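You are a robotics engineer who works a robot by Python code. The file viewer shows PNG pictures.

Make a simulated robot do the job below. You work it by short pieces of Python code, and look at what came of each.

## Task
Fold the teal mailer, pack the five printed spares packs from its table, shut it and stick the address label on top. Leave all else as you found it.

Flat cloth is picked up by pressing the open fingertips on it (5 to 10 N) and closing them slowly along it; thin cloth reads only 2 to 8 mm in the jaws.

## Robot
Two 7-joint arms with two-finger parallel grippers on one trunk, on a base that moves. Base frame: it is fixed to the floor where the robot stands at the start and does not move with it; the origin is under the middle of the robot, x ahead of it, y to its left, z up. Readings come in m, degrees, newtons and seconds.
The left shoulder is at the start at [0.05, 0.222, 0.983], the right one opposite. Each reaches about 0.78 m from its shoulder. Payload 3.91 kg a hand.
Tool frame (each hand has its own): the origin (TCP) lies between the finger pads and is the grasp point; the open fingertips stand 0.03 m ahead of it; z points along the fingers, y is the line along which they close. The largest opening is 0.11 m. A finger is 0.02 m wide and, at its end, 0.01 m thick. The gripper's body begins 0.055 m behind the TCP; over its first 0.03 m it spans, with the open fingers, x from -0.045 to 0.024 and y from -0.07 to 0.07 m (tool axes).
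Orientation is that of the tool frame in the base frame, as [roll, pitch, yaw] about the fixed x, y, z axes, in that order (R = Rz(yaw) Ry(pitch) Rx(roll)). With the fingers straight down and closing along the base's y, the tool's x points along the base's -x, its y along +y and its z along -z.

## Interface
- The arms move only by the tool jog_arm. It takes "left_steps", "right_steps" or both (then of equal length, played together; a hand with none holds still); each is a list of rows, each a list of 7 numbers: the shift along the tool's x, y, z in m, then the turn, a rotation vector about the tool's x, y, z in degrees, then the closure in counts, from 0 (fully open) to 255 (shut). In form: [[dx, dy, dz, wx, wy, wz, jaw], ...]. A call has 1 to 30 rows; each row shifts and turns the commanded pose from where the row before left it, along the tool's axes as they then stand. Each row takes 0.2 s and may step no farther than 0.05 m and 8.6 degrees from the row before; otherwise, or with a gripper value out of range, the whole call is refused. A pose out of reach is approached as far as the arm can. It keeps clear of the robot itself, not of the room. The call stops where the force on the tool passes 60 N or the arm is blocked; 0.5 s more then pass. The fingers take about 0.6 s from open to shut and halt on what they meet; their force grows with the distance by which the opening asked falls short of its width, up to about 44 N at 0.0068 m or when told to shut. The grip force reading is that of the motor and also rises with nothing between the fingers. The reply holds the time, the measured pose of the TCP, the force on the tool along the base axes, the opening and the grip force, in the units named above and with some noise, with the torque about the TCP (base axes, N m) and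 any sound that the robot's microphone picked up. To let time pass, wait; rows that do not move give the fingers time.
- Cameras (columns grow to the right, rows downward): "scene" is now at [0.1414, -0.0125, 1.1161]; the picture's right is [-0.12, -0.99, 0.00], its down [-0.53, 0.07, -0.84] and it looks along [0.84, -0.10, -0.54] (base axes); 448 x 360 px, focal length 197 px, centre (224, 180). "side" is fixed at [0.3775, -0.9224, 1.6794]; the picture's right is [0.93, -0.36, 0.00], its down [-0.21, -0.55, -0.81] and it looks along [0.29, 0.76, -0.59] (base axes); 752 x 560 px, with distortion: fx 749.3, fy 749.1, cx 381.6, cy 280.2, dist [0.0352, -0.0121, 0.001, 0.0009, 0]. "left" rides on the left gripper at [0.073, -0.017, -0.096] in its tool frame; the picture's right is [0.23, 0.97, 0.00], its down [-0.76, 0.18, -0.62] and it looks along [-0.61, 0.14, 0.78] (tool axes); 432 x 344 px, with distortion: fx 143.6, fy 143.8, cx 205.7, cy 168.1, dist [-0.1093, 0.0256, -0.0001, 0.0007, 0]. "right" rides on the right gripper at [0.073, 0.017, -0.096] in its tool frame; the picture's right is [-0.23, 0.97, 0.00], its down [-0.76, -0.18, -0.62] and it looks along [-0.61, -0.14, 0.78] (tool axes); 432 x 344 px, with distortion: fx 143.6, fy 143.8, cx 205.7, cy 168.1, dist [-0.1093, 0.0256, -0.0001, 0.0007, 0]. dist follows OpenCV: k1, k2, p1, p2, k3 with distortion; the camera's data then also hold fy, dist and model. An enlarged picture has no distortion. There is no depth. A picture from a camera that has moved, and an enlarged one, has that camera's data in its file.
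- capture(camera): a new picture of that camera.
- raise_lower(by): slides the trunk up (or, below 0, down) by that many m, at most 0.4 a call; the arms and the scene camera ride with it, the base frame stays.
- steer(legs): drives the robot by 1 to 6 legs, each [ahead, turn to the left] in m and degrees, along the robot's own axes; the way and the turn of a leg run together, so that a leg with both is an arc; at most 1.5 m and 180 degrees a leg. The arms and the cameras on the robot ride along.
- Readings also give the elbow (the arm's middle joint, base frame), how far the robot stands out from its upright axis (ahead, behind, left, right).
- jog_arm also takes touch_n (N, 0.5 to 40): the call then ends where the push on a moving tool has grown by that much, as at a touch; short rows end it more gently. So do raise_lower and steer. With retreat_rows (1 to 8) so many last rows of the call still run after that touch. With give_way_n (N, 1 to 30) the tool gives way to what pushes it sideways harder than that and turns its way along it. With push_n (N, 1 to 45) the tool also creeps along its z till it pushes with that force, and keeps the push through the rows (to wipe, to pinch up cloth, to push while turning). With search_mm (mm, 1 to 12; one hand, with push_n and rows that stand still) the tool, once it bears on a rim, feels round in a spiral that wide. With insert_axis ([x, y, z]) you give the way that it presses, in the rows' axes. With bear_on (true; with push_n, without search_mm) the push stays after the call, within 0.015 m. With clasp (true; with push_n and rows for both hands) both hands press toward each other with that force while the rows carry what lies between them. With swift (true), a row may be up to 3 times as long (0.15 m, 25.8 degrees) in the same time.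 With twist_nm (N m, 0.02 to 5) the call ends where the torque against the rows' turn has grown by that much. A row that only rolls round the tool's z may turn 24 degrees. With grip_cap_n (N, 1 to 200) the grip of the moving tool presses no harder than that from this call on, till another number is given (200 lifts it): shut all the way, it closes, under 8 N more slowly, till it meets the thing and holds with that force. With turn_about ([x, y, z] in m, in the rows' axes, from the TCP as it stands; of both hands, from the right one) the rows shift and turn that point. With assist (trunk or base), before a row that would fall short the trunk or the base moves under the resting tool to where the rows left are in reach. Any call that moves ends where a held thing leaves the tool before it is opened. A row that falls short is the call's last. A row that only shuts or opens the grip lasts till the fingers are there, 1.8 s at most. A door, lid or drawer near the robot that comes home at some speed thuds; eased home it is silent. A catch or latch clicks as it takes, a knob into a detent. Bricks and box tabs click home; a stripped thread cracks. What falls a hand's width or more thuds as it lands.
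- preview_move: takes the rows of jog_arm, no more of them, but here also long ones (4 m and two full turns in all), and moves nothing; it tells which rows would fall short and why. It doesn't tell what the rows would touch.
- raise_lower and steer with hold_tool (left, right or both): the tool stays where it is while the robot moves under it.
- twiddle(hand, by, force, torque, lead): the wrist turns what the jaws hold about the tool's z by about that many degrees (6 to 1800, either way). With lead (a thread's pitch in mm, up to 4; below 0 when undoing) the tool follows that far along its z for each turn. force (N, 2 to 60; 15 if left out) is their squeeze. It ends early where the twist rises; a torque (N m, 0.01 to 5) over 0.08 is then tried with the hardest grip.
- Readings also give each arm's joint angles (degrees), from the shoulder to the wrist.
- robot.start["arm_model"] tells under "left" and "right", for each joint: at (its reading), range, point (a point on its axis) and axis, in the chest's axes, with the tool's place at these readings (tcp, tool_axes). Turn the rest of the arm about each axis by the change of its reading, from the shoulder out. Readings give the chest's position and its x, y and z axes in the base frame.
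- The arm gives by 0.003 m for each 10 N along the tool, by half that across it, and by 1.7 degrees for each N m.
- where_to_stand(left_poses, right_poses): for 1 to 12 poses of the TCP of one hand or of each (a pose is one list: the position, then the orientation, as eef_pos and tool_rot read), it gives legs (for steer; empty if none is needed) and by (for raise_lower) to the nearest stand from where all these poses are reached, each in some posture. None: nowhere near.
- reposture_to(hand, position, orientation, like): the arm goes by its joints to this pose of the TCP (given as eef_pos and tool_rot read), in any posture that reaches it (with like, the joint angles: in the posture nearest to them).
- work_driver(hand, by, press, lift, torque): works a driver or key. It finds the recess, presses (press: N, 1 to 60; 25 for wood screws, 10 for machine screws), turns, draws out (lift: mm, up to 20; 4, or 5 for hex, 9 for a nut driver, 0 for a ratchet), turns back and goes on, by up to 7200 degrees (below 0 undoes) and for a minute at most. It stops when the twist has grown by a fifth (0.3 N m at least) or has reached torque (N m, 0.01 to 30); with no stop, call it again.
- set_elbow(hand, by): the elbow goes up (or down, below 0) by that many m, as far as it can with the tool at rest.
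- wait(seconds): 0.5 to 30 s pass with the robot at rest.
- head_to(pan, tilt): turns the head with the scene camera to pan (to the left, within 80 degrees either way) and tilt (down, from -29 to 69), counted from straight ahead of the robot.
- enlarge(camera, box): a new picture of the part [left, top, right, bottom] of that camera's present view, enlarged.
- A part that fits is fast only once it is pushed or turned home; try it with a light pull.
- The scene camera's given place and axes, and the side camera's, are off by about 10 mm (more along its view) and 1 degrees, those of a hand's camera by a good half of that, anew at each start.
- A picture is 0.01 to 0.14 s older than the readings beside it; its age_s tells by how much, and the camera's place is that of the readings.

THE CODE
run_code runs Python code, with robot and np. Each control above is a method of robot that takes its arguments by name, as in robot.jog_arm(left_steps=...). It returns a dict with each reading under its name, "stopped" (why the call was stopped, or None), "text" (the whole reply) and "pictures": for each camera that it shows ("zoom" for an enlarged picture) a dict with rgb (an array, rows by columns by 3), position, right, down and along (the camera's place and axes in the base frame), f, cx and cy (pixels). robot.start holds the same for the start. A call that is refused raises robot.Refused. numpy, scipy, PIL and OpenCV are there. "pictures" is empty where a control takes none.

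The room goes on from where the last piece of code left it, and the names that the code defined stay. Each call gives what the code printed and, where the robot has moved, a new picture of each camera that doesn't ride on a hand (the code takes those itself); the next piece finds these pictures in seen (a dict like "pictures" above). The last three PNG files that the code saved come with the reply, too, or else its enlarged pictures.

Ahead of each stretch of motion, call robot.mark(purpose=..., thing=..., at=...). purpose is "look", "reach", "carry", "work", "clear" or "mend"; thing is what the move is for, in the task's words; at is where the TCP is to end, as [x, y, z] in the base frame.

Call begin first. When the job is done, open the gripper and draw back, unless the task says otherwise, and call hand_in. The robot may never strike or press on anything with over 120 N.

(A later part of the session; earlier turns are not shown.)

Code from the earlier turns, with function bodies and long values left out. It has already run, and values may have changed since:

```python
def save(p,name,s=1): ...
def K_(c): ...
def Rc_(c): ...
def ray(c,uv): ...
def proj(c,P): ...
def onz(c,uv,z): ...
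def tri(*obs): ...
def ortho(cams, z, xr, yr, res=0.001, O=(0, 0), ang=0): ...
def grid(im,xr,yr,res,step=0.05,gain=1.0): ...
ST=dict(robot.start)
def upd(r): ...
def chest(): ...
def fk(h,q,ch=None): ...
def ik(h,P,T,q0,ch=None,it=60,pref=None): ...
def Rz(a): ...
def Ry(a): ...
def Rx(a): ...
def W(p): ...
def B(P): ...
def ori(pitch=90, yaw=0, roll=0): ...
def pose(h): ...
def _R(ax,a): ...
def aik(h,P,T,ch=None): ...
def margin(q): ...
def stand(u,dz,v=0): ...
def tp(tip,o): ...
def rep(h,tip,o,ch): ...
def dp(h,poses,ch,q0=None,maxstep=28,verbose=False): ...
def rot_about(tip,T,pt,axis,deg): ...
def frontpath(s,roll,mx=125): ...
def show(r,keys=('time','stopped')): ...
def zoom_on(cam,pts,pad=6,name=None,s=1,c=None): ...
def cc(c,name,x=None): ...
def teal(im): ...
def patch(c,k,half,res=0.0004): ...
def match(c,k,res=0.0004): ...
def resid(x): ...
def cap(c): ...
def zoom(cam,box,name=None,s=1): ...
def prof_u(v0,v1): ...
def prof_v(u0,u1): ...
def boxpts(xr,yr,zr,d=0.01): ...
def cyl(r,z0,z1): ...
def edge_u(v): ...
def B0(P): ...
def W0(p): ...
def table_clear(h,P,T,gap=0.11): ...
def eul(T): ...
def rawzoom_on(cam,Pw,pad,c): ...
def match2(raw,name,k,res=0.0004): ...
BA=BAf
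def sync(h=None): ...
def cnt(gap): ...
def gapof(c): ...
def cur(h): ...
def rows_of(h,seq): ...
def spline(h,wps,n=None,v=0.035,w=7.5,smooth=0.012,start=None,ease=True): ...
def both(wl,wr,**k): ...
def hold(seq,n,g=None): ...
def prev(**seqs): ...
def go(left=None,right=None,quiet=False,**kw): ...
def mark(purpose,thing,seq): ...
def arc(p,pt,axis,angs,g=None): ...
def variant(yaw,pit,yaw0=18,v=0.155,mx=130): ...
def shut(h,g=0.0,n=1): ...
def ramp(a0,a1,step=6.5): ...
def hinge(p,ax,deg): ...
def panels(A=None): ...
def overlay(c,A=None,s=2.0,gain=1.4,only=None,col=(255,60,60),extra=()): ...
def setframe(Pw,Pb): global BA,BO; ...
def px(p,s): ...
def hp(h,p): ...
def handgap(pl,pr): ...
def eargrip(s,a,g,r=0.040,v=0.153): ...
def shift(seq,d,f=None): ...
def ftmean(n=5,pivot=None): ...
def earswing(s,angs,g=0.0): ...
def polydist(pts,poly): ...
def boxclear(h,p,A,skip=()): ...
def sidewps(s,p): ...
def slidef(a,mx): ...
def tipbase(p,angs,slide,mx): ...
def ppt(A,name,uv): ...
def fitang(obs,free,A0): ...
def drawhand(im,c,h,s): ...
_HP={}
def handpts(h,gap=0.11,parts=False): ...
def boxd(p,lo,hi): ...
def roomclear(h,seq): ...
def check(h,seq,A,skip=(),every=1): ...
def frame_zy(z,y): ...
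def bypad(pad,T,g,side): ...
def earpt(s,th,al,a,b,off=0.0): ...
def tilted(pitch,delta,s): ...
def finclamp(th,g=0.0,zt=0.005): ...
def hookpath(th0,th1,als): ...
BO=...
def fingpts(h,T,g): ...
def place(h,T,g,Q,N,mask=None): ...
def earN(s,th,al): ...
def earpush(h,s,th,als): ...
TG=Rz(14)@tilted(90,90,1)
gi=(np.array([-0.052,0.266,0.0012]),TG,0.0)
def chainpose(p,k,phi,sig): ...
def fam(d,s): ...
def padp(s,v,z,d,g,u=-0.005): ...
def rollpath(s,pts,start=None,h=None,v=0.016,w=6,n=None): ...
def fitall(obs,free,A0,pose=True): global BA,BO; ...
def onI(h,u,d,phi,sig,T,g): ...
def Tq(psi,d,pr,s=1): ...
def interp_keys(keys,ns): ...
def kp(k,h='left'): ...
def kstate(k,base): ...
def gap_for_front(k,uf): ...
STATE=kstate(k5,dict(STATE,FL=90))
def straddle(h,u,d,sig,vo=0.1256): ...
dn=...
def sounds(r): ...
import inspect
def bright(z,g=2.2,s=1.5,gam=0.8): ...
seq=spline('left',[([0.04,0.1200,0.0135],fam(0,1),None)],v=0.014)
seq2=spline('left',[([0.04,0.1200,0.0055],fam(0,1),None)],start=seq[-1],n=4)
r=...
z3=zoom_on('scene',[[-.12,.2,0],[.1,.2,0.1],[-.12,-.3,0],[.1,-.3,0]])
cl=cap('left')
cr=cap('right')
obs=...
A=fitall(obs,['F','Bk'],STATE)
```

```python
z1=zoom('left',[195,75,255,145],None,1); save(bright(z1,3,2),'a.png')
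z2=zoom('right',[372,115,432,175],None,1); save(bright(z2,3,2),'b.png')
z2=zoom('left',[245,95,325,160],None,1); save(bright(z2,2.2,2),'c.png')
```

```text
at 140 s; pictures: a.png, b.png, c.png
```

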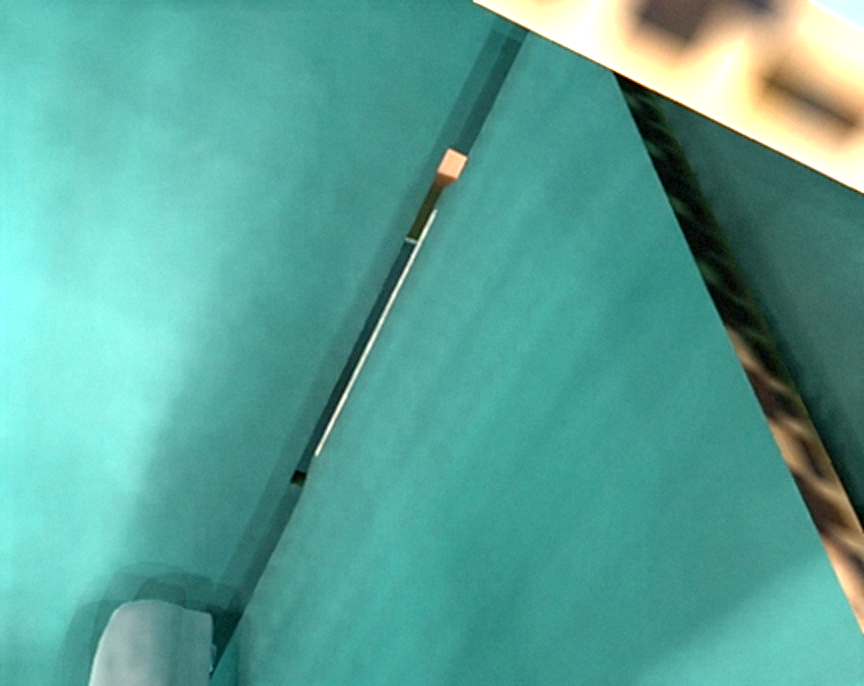

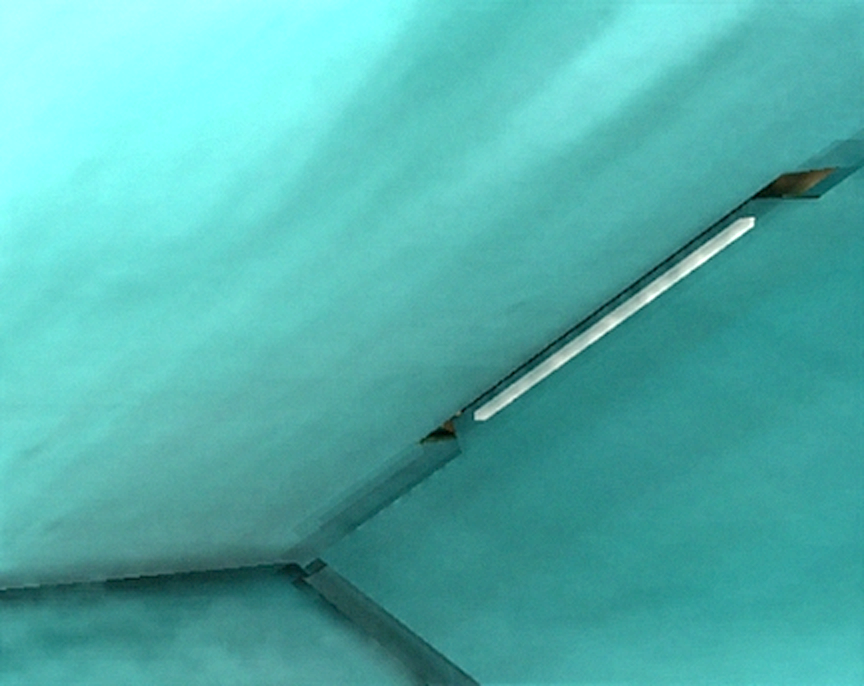

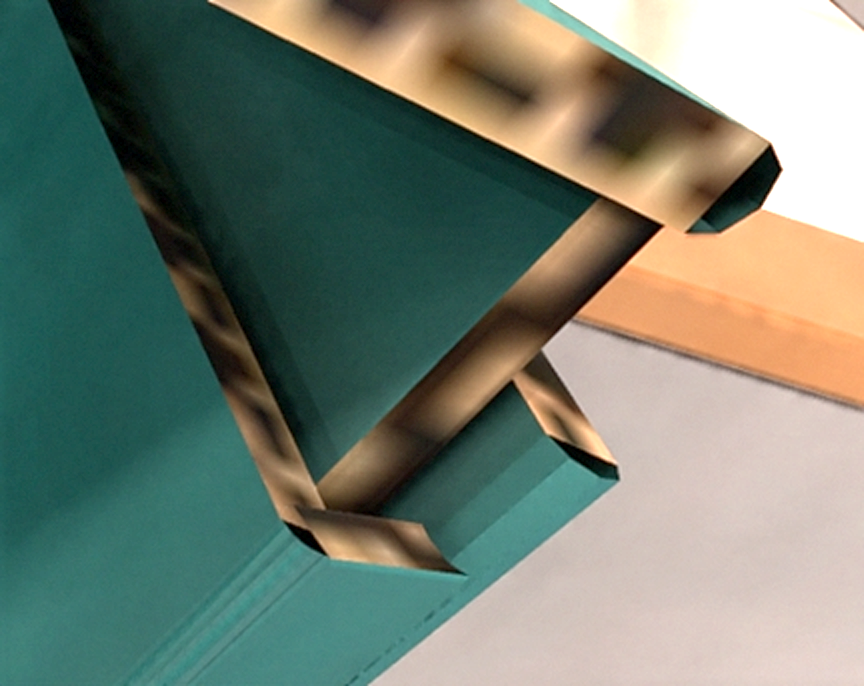

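```python
z1=zoom('left',[212,84,236,104],None,1); save(bright(z1,3,2),'a.png')
z1b=zoom('left',[207,106,231,126],None,1); save(bright(z1b,3,2),'b.png')
z2=zoom('right',[412,122,432,138],None,1); save(bright(z2,3,2),'c.png')
print(B(z1['position']),B(z2['position']),z1['f'],z2['f'])
```

```text
[-0.0949  0.092   0.1177] [-0.076  -0.1125  0.107 ] 1702.5 1702.5
at 140 s; pictures: a.png, b.png, c.png
```

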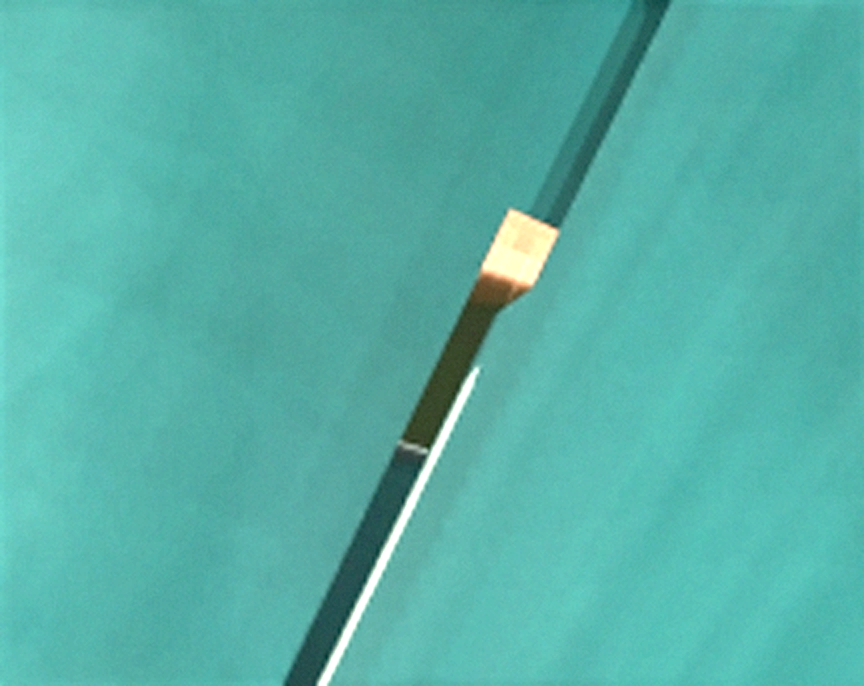

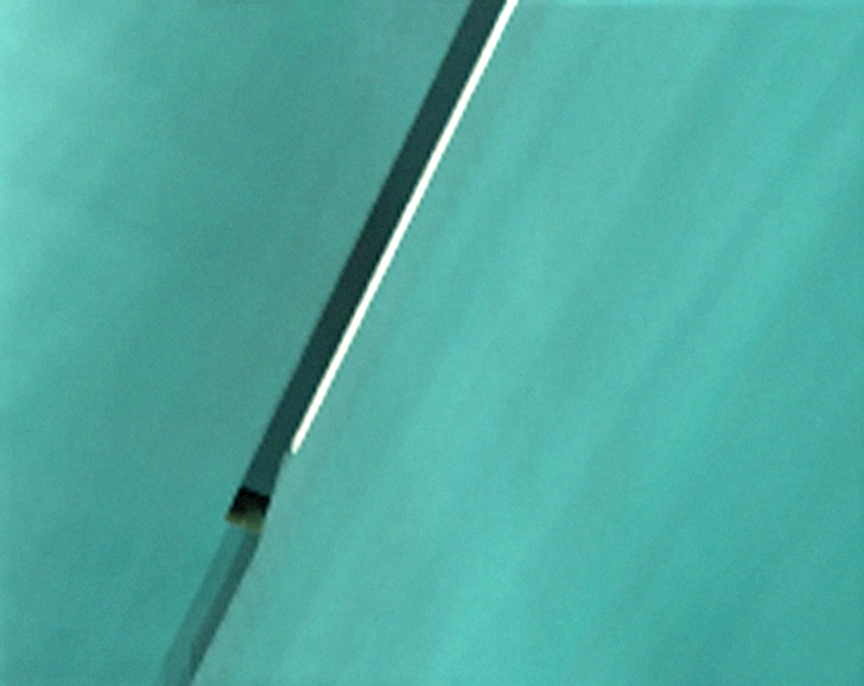

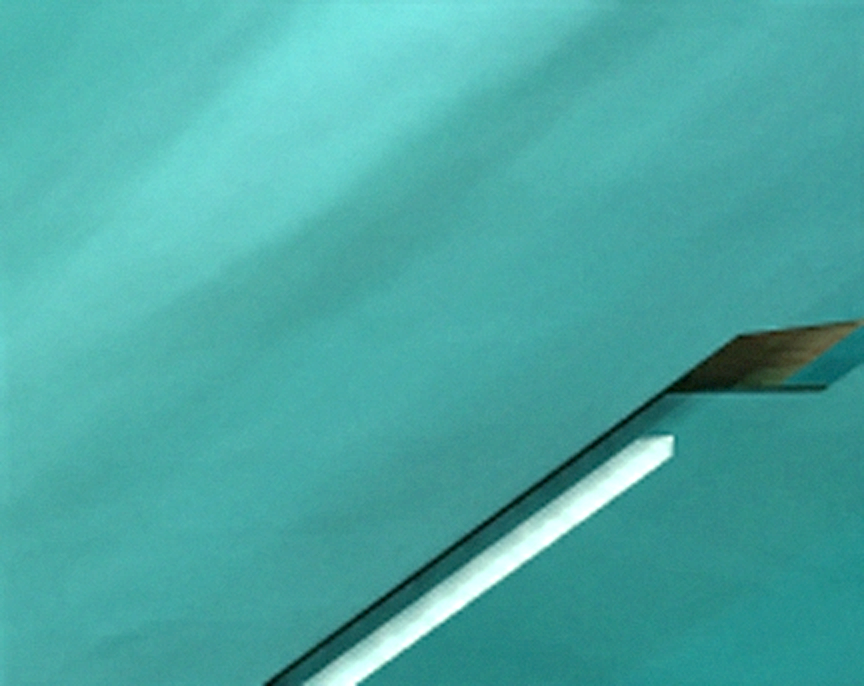

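```python
zs=zoom('right',[172,45,226,110],None,1); save(bright(zs,2,2),'a.png')
zc=zoom('left',[245,95,325,160],None,1); save(bright(zc,2.2,2),'b.png')
zt=BO[2]+0.003
for p in [(511,209),(559,229),(399,442),(428,453),(284,686),(318,686)]:
    print(p,B(onz(z1,px(p,2),zt)).round(4))
```

```text
(511, 209) [-0.0566  0.1154  0.003 ]
(559, 229) [-0.0566  0.1171  0.003 ]
(399, 442) [-0.0488  0.1154  0.003 ]
(428, 453) [-0.0489  0.1165  0.003 ]
(284, 686) [-0.0398  0.1155  0.003 ]
(318, 686) [-0.0403  0.1166  0.003 ]
at 140 s; pictures: a.png, b.png
```

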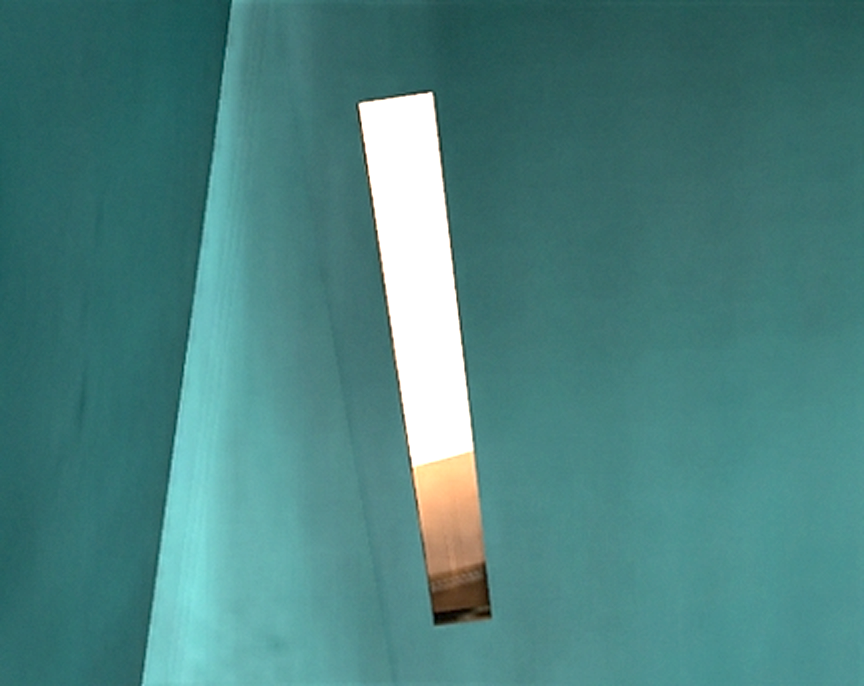

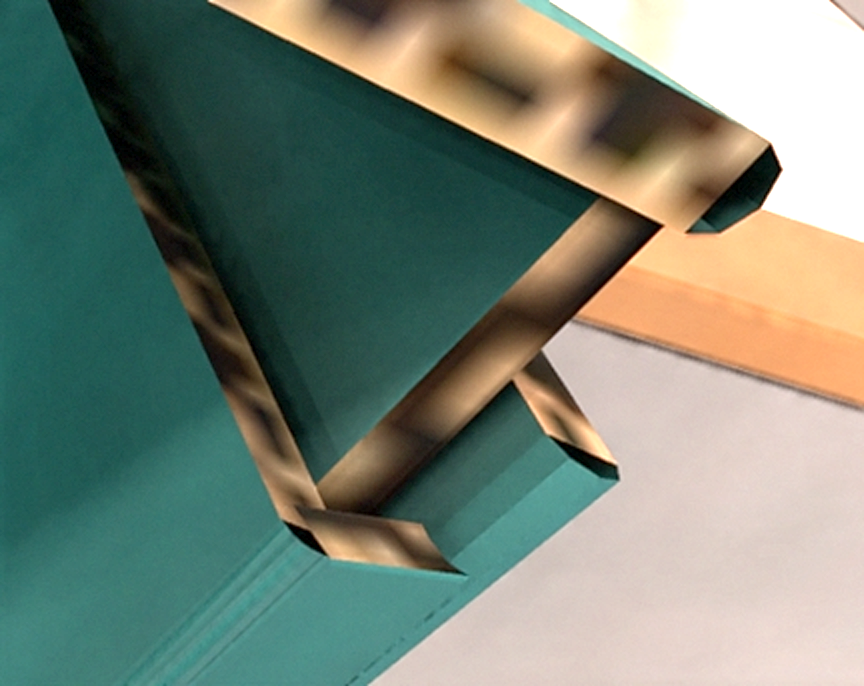

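```python
for p in [(358,102),(434,92),(435,626),(492,619)]:
    print(p,B(onz(zs,px(p,2),zt)).round(4))
# front wall top inner edge near the left corner, strip corners
for p,z in [((210,0),.0845),((662,226),.0845),((770,143),.0845),((615,462),.0842),((547,434),.0842),((466,573),.0865),((330,557),.088),((283,520),.086)]:
    print(p,B(onz(zc,px(p,2),BO[2]+z)).round(4))
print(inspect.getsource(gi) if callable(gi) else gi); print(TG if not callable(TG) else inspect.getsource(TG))
```

```text
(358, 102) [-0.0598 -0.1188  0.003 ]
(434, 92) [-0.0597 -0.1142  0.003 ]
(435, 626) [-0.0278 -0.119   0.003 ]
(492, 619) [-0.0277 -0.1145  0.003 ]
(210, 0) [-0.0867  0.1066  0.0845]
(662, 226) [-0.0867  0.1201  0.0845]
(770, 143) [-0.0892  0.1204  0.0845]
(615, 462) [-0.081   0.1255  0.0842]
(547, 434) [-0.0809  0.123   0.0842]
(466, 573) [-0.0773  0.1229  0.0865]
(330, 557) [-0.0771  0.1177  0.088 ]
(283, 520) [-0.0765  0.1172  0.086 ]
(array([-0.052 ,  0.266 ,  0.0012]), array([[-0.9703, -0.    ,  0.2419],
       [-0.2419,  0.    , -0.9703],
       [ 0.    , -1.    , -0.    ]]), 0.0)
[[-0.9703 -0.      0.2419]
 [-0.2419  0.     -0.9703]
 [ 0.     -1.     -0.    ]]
at 140 s; pictures: none, as the robot has not moved
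```

```python
STATE.update(F=83.8,Bk=87.4)
l1=spline('left',[([-0.004,0.1203,0.0055],fam(0,1),None)],n=4)
r1=spline('right',[([0.0205,-0.1200,0.0021],ori(77.4,0,0),None)],n=4)
l2=spline('left',[([-0.004,0.1203,-0.0015],fam(0,1),None)],start=l1[-1],n=4)
seq=hold(l1+l2,3)
prev(left=seq,right=hold(r1,7))
mark('work','left inner wall of the teal mailer',seq)
r=go(left=seq,right=r1)
z2=zoom('right',[372,115,432,175],None,1); save(bright(z2,3,1.5),'a.png')
save(bright(cap('left'),1.8,2),'b.png')
```

```text
preview: every row is in reach
t 142.2 stopped stopped in row 9 (left hand): the held thing left the tool; the commanded pose is now the measured one
 l tip [-0.0028  0.119   0.0086] z [ 0.22 -0.01 -0.97] F [-0.9  1.6  3.9] M [ 0.03  0.1  -0.06] gap 0.0106 gf 0.5 q [ 52  42 -79 105  48 -75  57]
 r tip [ 0.0184 -0.1233  0.0053] z [ 0.2   0.01 -0.98] F [-0.4 -1.1  1. ] M [0.03 0.23 0.03] gap 0.0023 gf 43.7 q [  86   23 -123  102   64  -58   98]
  * left joints allow a turn about the tool's z of: [260.0, -170.0]
  * right joints allow a turn about the tool's z of: [140.0, -280.0]
  * heard: click, click
  * stopped in row 9 (left hand): the held thing left the tool; the commanded pose is now the measured one
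at 142 s; pictures: scene, side, a.png, b.png
```

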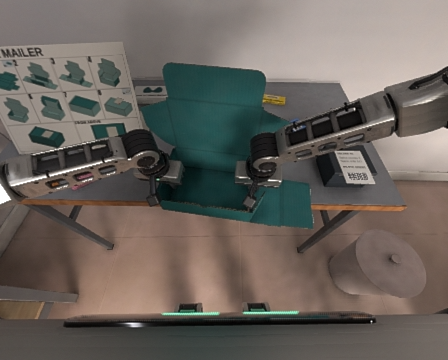

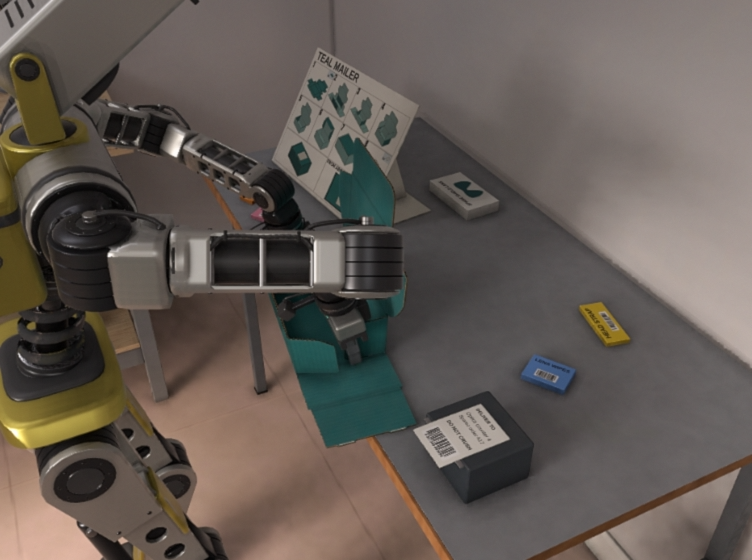

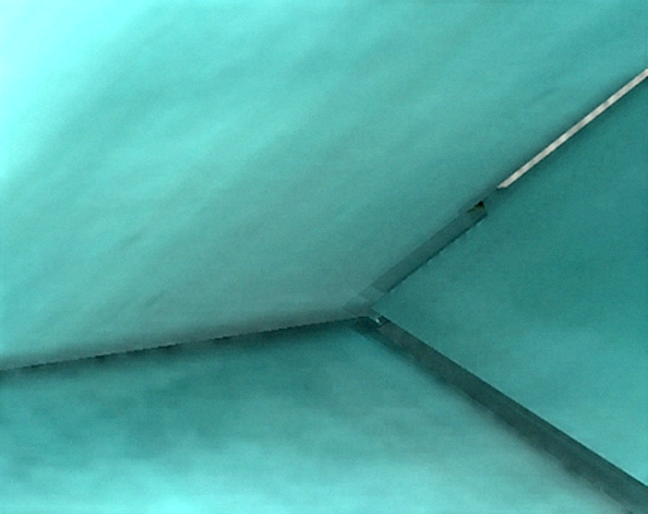

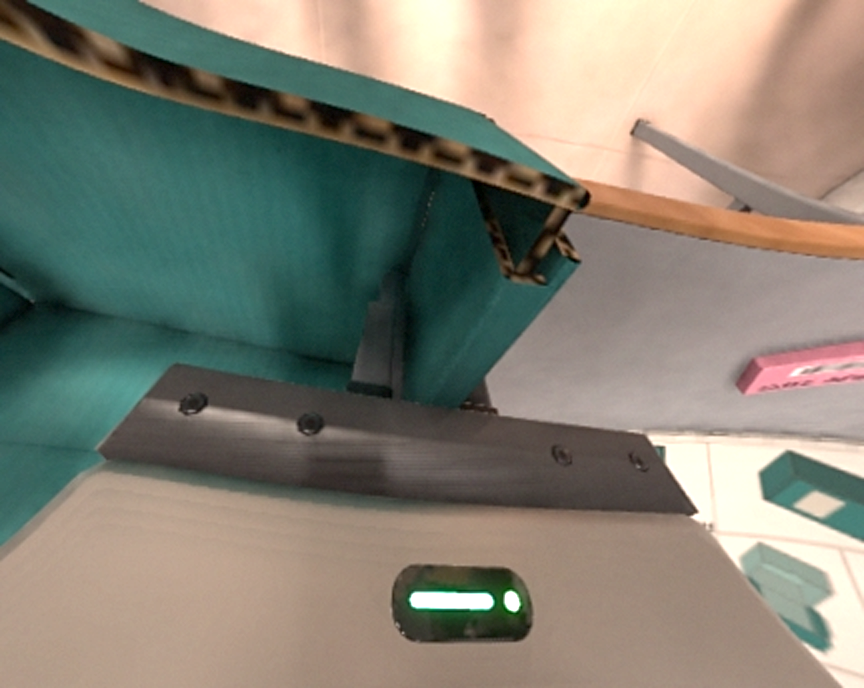

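```python
names=list(globals().keys())
i0=names.index('gi')
for n in names[i0-12:]:
    v=globals()[n]
    if callable(v): print(n,'fn',end='; ')
    elif isinstance(v,(list,tuple)):
        s=str(v) if len(str(v))<330 and 'array' not in str(v) else 'len %d'%len(v)
        print(n,s,end='; ')
    elif isinstance(v,(int,float)): print(n,round(v,4),end='; ')
z3=zoom_on('scene',[[-.12,.2,0],[.1,.2,0.1],[-.12,-.32,0],[.1,-.32,0]]); save(overlay(z3,STATE,2.4,1.5),'a.png')
```

```text
sq len 4; t0 32.9; cl_ len 2; fingpts fn; place fn; earN fn; earpush fn; TH 84.4; ALp len 18; ep len 18; e0 len 3; gi len 3; e1 len 2; tg len 12; up len 14; mid1 (26, -30, 62); mid2 (50, -60, -20); ep2 len 7; ep3 len 8; chainpose fn; R0 len 3; L0 len 3; PR 76; fam fn; padp fn; bk len 7; rd len 10; rollpath fn; ro1 len 14; ro2 len 9; fitall fn; onI fn; Tq fn; interp_keys fn; K1 len 14; kp fn; kstate fn; gap_for_front fn; k3 [-0.03, 0.046, 92, 80, 82, 29, 90, np.float64(0.06141466532828467), 89]; k4 [-0.03, 0.046, 91, 96, 82, 20, 90, np.float64(0.05651697042758514), 89]; k5 [-0.03, 0.05, 90, 120, 82, 6, 90, np.float64(0.05340111696616891), 89]; K2 len 5; K3 len 8; KK len 8; K4 len 12; straddle fn; dn len 5; sounds fn; Rup len 2; cL len 3; Lh len 3; R1 len 3; bright fn; seq2 len 4; obs len 8; BAold 7.3573; zt 0.8028;
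at 142 s; pictures: a.png
```

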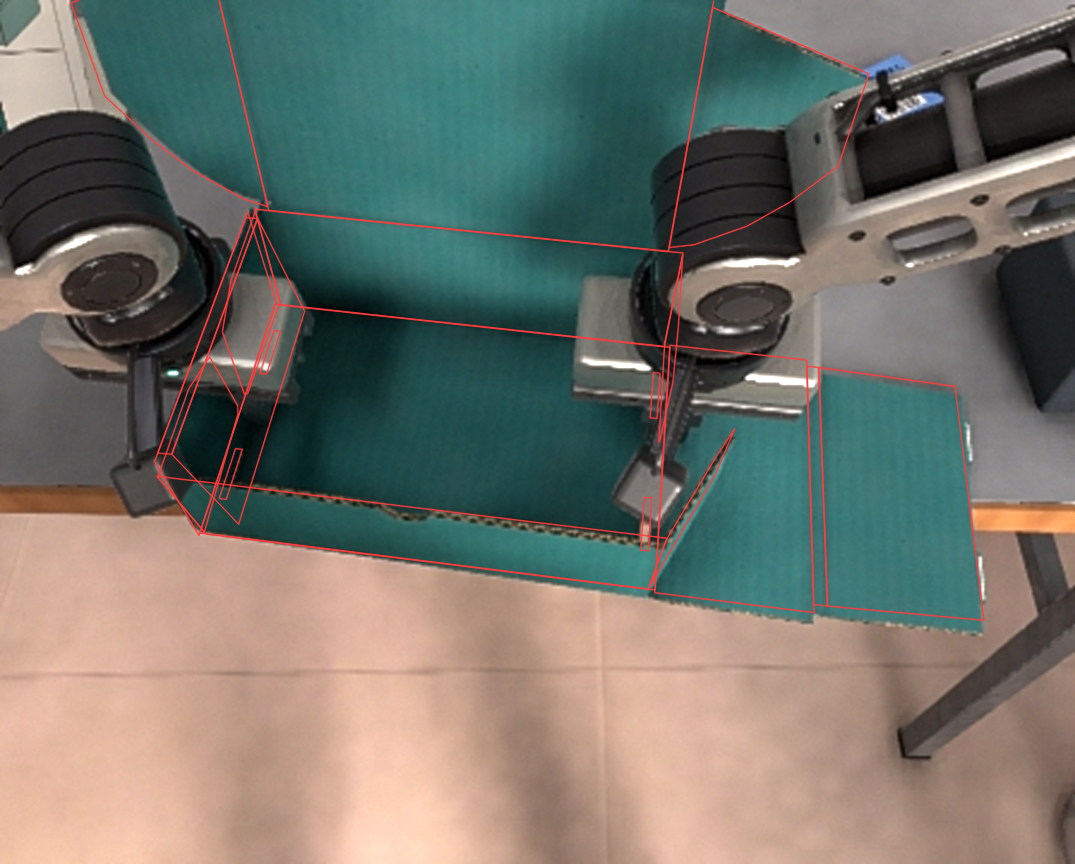

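```python
obs=[(z3,2.4,'IR',(-.073,-.2935),(982,634)),(z3,2.4,'IR',(.073,-.2935),(959,391)),(z3,2.4,'OR',(-.0805,-.2062),(812,623)),
(z3,2.4,'base',(-.0805,-.1215),(651,596)),(z3,2.4,'base',(-.0805,.1235),(197,535)),(z3,2.4,'F',(-.162,-.12),(666,547)),(z3,2.4,'Bk',(.162,.112),(263,206)),(z3,2.4,'F',(-.162,0),(405,513))]
A=fitall(obs,['F','Bk'],STATE); STATE.update(A); STATE.update(SL=90,IL=90)
def pp(seq,name=''):
    print(name)
    for p in seq: print('  ',p[0].round(3),'z',p[1][:,2].round(2),'y',p[1][:,1].round(2),'g %.3f'%p[2])
for n in ['up','ro1','ro2']: pp(globals()[n][::2]+[globals()[n][-1]],n)
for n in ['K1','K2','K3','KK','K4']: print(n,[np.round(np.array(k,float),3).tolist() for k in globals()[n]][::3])
pp(dn,'dn')
```

```text
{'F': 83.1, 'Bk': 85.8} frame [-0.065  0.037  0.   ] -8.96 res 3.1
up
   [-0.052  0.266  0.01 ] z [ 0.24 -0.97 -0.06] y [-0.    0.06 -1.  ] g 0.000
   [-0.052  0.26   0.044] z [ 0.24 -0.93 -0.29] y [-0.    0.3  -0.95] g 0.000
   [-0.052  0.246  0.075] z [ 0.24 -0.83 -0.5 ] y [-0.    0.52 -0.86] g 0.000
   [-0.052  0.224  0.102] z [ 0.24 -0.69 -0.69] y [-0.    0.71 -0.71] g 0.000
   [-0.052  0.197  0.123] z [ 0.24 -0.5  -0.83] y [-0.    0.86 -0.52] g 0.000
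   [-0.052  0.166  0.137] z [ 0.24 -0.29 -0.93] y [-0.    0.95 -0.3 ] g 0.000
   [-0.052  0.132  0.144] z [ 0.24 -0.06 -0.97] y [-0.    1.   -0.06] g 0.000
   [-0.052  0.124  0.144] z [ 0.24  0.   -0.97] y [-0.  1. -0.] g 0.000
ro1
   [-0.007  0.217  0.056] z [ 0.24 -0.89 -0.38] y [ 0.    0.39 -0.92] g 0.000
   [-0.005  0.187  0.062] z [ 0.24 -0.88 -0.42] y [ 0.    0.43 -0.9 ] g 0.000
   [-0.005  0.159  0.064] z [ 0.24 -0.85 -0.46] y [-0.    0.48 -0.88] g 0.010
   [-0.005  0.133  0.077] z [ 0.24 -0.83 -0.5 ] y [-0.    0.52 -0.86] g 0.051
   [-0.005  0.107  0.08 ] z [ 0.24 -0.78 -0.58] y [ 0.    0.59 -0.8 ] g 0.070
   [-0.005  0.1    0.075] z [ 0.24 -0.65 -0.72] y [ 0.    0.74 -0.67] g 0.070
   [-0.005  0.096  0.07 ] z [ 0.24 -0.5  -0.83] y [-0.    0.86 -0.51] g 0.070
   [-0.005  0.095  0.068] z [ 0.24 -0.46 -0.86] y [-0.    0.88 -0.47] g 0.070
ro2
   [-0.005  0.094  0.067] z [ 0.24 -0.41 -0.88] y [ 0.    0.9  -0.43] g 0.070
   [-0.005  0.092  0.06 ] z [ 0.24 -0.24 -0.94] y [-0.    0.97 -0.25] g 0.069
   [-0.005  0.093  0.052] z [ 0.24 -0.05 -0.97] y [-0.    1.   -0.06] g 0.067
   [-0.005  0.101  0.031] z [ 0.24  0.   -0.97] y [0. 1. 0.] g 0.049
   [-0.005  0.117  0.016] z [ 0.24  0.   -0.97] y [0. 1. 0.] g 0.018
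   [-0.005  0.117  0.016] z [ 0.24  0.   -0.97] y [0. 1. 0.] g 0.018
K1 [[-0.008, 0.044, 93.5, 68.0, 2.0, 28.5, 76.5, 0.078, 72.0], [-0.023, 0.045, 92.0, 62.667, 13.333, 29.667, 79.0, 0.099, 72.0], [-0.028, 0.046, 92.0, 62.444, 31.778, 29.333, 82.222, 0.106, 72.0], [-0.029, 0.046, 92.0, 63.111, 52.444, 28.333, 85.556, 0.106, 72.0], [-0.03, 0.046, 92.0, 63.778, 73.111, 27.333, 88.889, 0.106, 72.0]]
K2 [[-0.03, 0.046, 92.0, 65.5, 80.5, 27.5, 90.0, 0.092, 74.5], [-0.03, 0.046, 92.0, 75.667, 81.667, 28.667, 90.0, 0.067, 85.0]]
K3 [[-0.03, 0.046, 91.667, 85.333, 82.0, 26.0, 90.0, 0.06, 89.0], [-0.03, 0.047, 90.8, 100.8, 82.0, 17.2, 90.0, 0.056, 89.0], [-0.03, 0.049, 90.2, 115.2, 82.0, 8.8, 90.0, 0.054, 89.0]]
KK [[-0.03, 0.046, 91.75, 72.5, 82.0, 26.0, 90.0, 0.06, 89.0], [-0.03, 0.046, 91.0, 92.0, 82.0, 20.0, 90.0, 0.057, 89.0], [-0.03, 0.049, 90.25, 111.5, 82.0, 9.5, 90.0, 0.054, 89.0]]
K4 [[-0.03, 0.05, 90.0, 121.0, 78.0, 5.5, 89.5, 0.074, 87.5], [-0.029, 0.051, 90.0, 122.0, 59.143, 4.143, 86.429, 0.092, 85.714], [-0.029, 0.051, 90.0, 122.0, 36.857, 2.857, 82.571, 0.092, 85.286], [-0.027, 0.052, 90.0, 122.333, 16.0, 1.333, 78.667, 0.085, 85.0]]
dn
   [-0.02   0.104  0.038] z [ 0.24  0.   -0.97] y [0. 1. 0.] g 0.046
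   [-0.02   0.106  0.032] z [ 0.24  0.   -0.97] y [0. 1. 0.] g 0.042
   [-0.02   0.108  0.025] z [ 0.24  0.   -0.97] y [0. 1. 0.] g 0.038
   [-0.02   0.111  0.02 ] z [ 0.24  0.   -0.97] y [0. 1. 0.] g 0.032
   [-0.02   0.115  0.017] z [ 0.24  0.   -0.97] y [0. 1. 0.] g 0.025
at 142 s; pictures: none, as the robot has not moved
```

```python
def fpts(h,T,side,zmin=-0.085):
    f=(_HP[h]['f']-[0,0,0.03])*[1,side,1]; return f[f[:,2]>zmin]@T.T
def earQ(fb,s,th,al,a,b):
    Q=earpt(s,th,al,a,b); N=earN(s,th,al)
    if fb<0: Q=Q*[-1,1,1]; N=N*[-1,1,1]
    return Q,N
def earfinger(h,fb,s,th,al,a,b,T,g,side):
    Q,N=earQ(fb,s,th,al,a,b); f=fpts(h,T,side); f=f[f[:,2]<0.084-b]
    if g<0.002: f=np.r_[f,fpts(h,T,-side)]; f=f[f[:,2]<0.084-b]
    return bypad(Q-N*(f@N).min(),T,g,side)
print(np.unique(_HP['right']['f'].round(3)[:,1:],axis=0)[::6].tolist())
c0=cur('right'); print(c0[0])
als=[92,105,120,135,150,160,168]
wb=[earfinger('right',1,-1,86,al,np.interp(al,[92,135,168],[.047,.045,.05]),np.interp(al,[92,120],[.02,.035]),ori(np.interp(al,[92,150],[77,68]),0,0),np.interp(al,[92,135,168],[.075,.07,.045]),-1) for al in als]
s0=spline('right',[wb[0]],n=3)
s1=spline('right',wb[1:],start=s0[-1],v=0.016,smooth=0.004)
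pp(s0+s1)
Lc=(cur('left')[0]+[0,0,-0.0015],cur('left')[1],0.005)
for al,p in zip(als,wb): print(al,boxclear('right',p,dict(STATE,BR=al),skip=(('fing','BR'),)),round(handgap(Lc,p),3))
prev(right=s0+s1)
```

```text
[[0.0, -0.055], [0.0, -0.019], [0.0, 0.012], [0.003, 0.005], [0.003, 0.026], [0.005, -0.031], [0.005, 0.005], [0.007, 0.023], [0.01, 0.016], [0.011, -0.049], [0.011, -0.013], [0.016, -0.043], [0.016, -0.007]]
[ 0.0222 -0.123   0.0053]

   [ 0.026 -0.11   0.012] z [ 0.21  0.01 -0.98] y [-0.02  1.    0.  ] g 0.025
   [ 0.03  -0.096  0.018] z [ 0.22  0.   -0.98] y [-0.01  1.    0.  ] g 0.050
   [ 0.033 -0.083  0.025] z [ 0.22 -0.   -0.97] y [0. 1. 0.] g 0.075
   [ 0.035 -0.078  0.029] z [ 0.25 -0.   -0.97] y [0. 1. 0.] g 0.074
   [ 0.038 -0.069  0.037] z [ 0.29 -0.   -0.96] y [0. 1. 0.] g 0.072
   [ 0.044 -0.059  0.039] z [ 0.34  0.   -0.94] y [0. 1. 0.] g 0.070
   [ 0.055 -0.053  0.038] z [ 0.37  0.   -0.93] y [0. 1. 0.] g 0.052
   [ 0.061 -0.051  0.038] z [ 0.37  0.   -0.93] y [0. 1. 0.] g 0.045
92 (0.0195, 'fing', 'OR') 0.063
105 (0.026, 'fing', 'base') 0.055
120 (0.032, 'fing', 'Bk') 0.047
135 (0.0269, 'fing', 'Bk') 0.039
150 (0.0213, 'fing', 'Bk') 0.034
160 (0.0157, 'fing', 'Bk') 0.032
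168 (0.0101, 'fing', 'Bk') 0.031
preview: every row is in reach
at 142 s; pictures: scene, side
```

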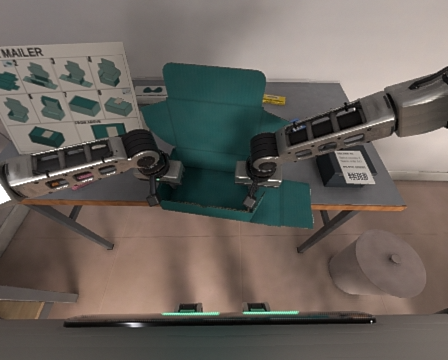

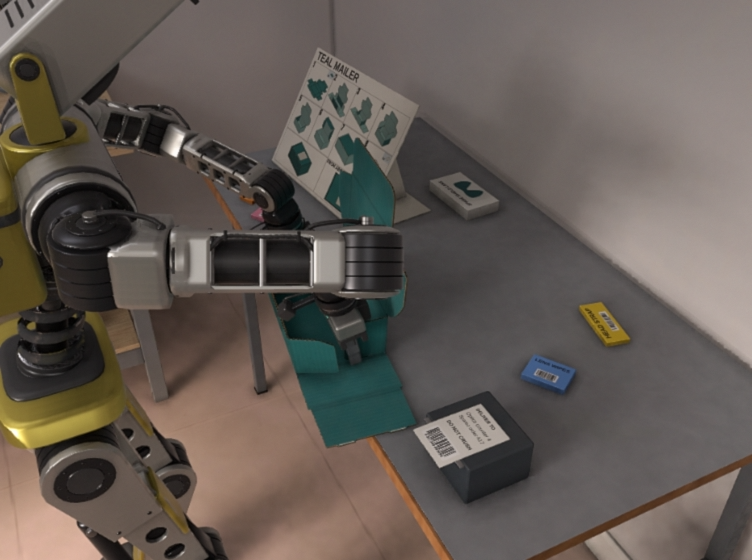

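```python
mark('work','back right ear of the teal mailer',s1)
cR=cur('right')
r=go(left=hold([Lc],1),right=[cR,cR]+s0+s1[:3])
r=go(right=s1[3:],touch_n=8)
z3=zoom_on('scene',[[-.12,.2,0],[.1,.2,0.1],[-.12,-.32,0],[.1,-.32,0]]); save(overlay(z3,dict(STATE,BR=168),2.4,1.5),'a.png')
save(overlay(cap('right'),dict(STATE,BR=168),2.2,1.6),'b.png')
```

```text
t 144.4 stopped None
 l tip [-0.0015  0.1204  0.0089] z [ 0.22  0.   -0.98] F [0.5 2.5 6.9] M [0.14 0.4  0.1 ] gap 0.0089 gf 23.2 q [ 52  41 -79 105  48 -76  57]
 r tip [ 0.044  -0.0571  0.0395] z [ 0.34 -0.01 -0.94] F [-0.8 -0.5 -1. ] M [ 0.01  0.05 -0.06] gap 0.0697 gf 0.1 q [  88   12 -120   97   62  -64  106]
  * left joints allow a turn about the tool's z of: [260.0, -170.0]
  * right joints allow a turn about the tool's z of: [130.0, -290.0]
  ! left off by [0.0003 0.0011 0.0018] 0.5 deg
  ! right off by [-0.0005  0.0023  0.0005] 0.4 deg
t 145.5 stopped None
 l tip [-0.0016  0.1201  0.0088] z [ 0.22 -0.   -0.98] F [0.3 4.  7.7] M [0.07 0.46 0.09] gap 0.0089 gf 23.8 q [ 52  41 -79 105  48 -76  57]
 r tip [ 0.0611 -0.0504  0.0376] z [ 0.38  0.   -0.93] F [-0.9 -1.4 -0.2] M [ 0.01  0.02 -0.03] gap 0.0458 gf 0.2 q [  88   10 -120   94   60  -64  106]
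  * right joints allow a turn about the tool's z of: [130.0, -290.0]
at 146 s; pictures: scene, side, a.png, b.png
```

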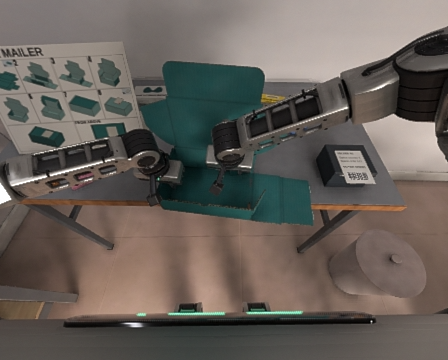

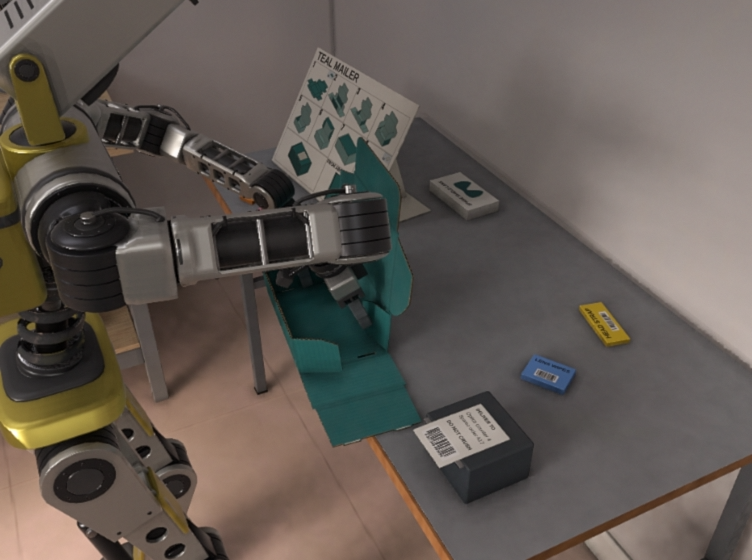

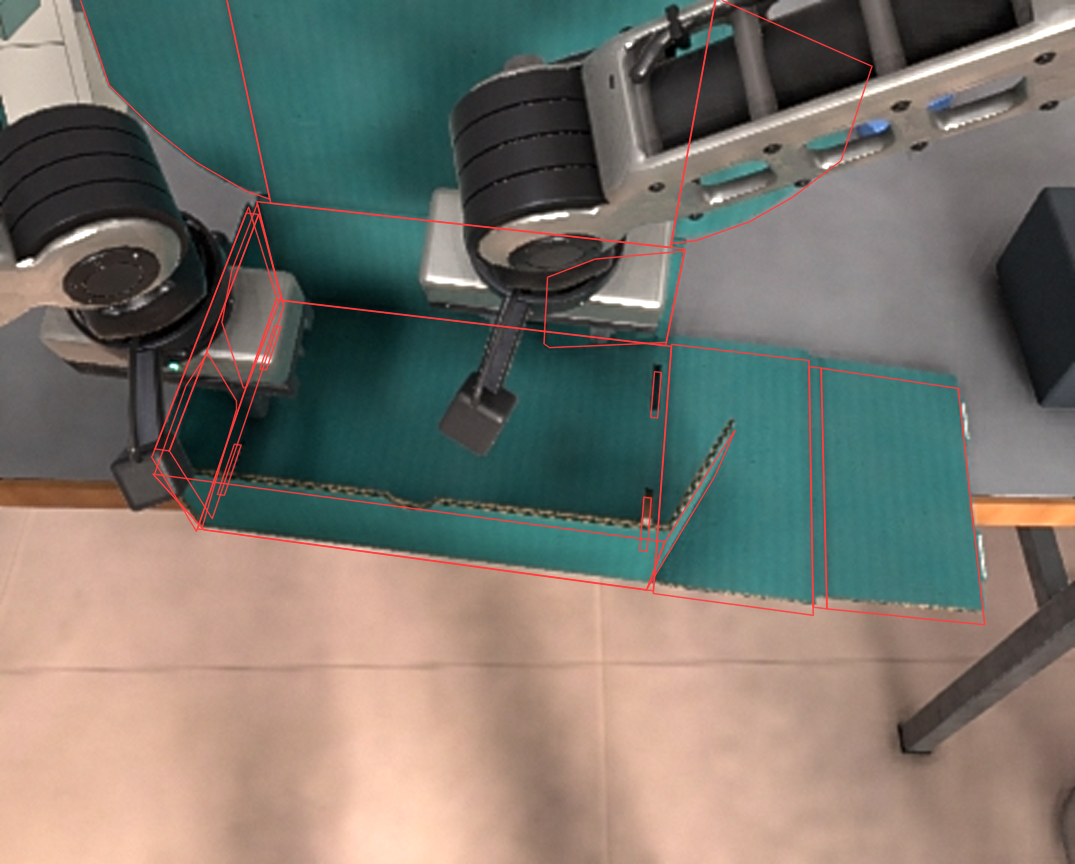

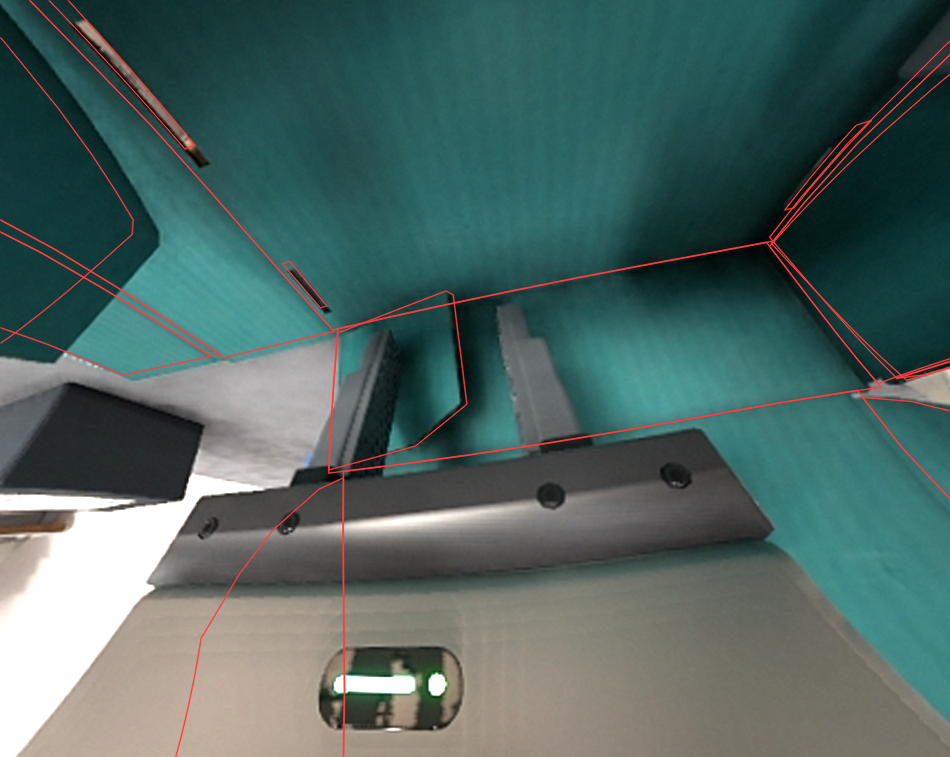

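```python
obs=[(z3,2.4,'IR',(-.073,-.2935),(980,611)),(z3,2.4,'IR',(.073,-.2935),(958,376)),(z3,2.4,'OR',(-.0805,-.2062),(812,603)),(z3,2.4,'OR',(.0805,-.2062),(810,353)),
(z3,2.4,'base',(-.0805,-.1215),(653,582)),(z3,2.4,'base',(-.0805,.1235),(199,526)),(z3,2.4,'F',(-.162,-.12),(668,528)),(z3,2.4,'Bk',(.162,.112),(264,196)),(z3,2.4,'F',(-.162,0),(410,497)),(z3,2.4,'FR',(-.144,-.1945),(733,421))]
A=fitall(obs,['F','Bk','FR'],STATE); STATE.update(A)
c0=cur('right'); print(c0[0],cur('left')[0])
pb=earfinger('right',1,-1,STATE['Bk'],174,.05,.035,ori(68,0,0),.045,-1); print(pb[0],boxclear('right',pb,dict(STATE,BR=174),skip=(('fing','BR'),'Bk')))
als=[58,75,95,115,135,155,174]
TF=ori(82,0,0)
wf=[earfinger('right',-1,-1,STATE['F'],al,.05,.05,TF,0.0,-1) for al in als]
wf[0]=(wf[0][0]+[0,-0.003,0],TF,0.0)
pp(wf)
Lc=cur('left')
for al,p in zip(als,wf): print(al,boxclear('right',p,dict(STATE,BR=87,FR=max(al,STATE['FR'])),skip=(('fing','FR'),)),round(handgap(Lc,p),3))
```

```text
{'F': 83.8, 'Bk': 85.7, 'FR': 65.2} frame [-0.0608  0.0366  0.    ] -8.35 res 2.5
[ 0.0562 -0.0516  0.0378] [-0.0047  0.1188  0.0071]
[ 0.0661 -0.0489  0.0376] (0.0154, 'body', 'lid')

   [-0.053 -0.166  0.055] z [ 0.14  0.   -0.99] y [0. 1. 0.] g 0.000
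   [-0.041 -0.152  0.056] z [ 0.14  0.   -0.99] y [0. 1. 0.] g 0.000
   [-0.033 -0.134  0.057] z [ 0.14  0.   -0.99] y [0. 1. 0.] g 0.000
   [-0.031 -0.118  0.057] z [ 0.14  0.   -0.99] y [0. 1. 0.] g 0.000
   [-0.035 -0.099  0.057] z [ 0.14  0.   -0.99] y [0. 1. 0.] g 0.000
   [-0.047 -0.082  0.055] z [ 0.14  0.   -0.99] y [0. 1. 0.] g 0.000
   [-0.065 -0.072  0.053] z [ 0.14  0.   -0.99] y [0. 1. 0.] g 0.000
58 (0.0354, 'fing', 'F') 0.147
75 (0.0344, 'fing', 'F') 0.132
95 (0.0304, 'fing', 'BR') 0.114
115 (0.0279, 'fing', 'BR') 0.098
135 (0.035, 'fing', 'BR') 0.08
155 (0.0252, 'fing', 'F') 0.063
174 (0.0068, 'fing', 'F') 0.053
at 146 s; pictures: none, as the robot has not moved
```

```python
sA=spline('right',[pb],n=2)
sB=spline('right',[([0.04,-0.053,0.065],ori(70,0,0),0.045),([0.02,-0.06,0.108],ori(74,0,0),0.03),([-0.048,-0.166,0.108],TF,0.0),wf[0]],start=sA[-1],v=0.03,smooth=0.008)
sC=spline('right',wf[1:-1],start=sB[-1],v=0.02,smooth=0.004)
sD=spline('right',wf[-1:],start=sC[-1],n=3)
prev(right=sA+sB+sC+sD)
check('right',sB[3:],dict(STATE,BR=88))
mark('work','back right ear of the teal mailer',sA)
r=go(right=sA,touch_n=5)
if not r['stopped']:
    mark('work','front right ear of the teal mailer',sD)
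    r=go(right=sB+sC)
    r=go(right=sD,touch_n=5)
z3=zoom_on('scene',[[-.12,.2,0],[.1,.2,0.1],[-.12,-.32,0],[.1,-.32,0]]); save(overlay(z3,dict(STATE,BR=87,FR=174),2.4,1.5),'a.png')
save(overlay(cap('right'),dict(STATE,BR=87,FR=174),2.2,1.6),'b.png')
```

```text
preview: every row is in reach
right 7 [] table 0.0592 card 0.341 disp 0.155
t 146.6 stopped None
 l tip [-0.0043  0.1201  0.0088] z [ 0.22 -0.   -0.98] F [0.6 2.3 6.2] M [0.16 0.41 0.3 ] gap 0.0089 gf 23.3 q [ 52  41 -79 105  48 -76  58]
 r tip [ 0.0666 -0.0468  0.0377] z [ 0.37 -0.   -0.93] F [-1.7 -0.1  0.2] M [-0.02  0.06 -0.04] gap 0.0447 gf 0.3 q [  87   10 -120   91   61  -63  103]
  * right joints allow a turn about the tool's z of: [130.0, -280.0]
  ! right off by [0.0006 0.0021 0.0002] 0.3 deg
t 150.2 stopped None
 l tip [-0.0045  0.1196  0.0096] z [ 0.22 -0.   -0.98] F [-0.2  1.2  6.3] M [ 0.13  0.35 -0.12] gap 0.0089 gf 23.3 q [ 52  42 -79 106  48 -76  57]
 r tip [-0.046  -0.0803  0.054 ] z [ 0.14 -0.   -0.99] F [-0.6 -1.6 -0.1] M [-0.02 -0.01  0.03] gap 0.0000 gf 0.0 q [  90   18 -117  112   71  -67  108]
  * right joints allow a turn about the tool's z of: [110.0, -280.0]
  ! right off by [ 0.0008  0.0022 -0.0013] 0.4 deg
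t 151.4 stopped None
 l tip [-0.0045  0.1192  0.0096] z [ 0.22 -0.01 -0.97] F [ 0.3 -0.3  6.2] M [ 0.08  0.31 -0.15] gap 0.0089 gf 23.7 q [ 52  42 -79 106  48 -76  57]
 r tip [-0.0641 -0.0717  0.0521] z [ 0.14 -0.   -0.99] F [ 0.9 -1.  -0.6] M [-0.01  0.04 -0.03] gap 0.0000 gf 0.2 q [  89   15 -117  113   70  -68  112]
  * right joints allow a turn about the tool's z of: [100.0, -290.0]
  ! right off by [ 0.0011  0.0002 -0.0012] 0.3 deg
at 152 s; pictures: scene, side, a.png, b.png
```

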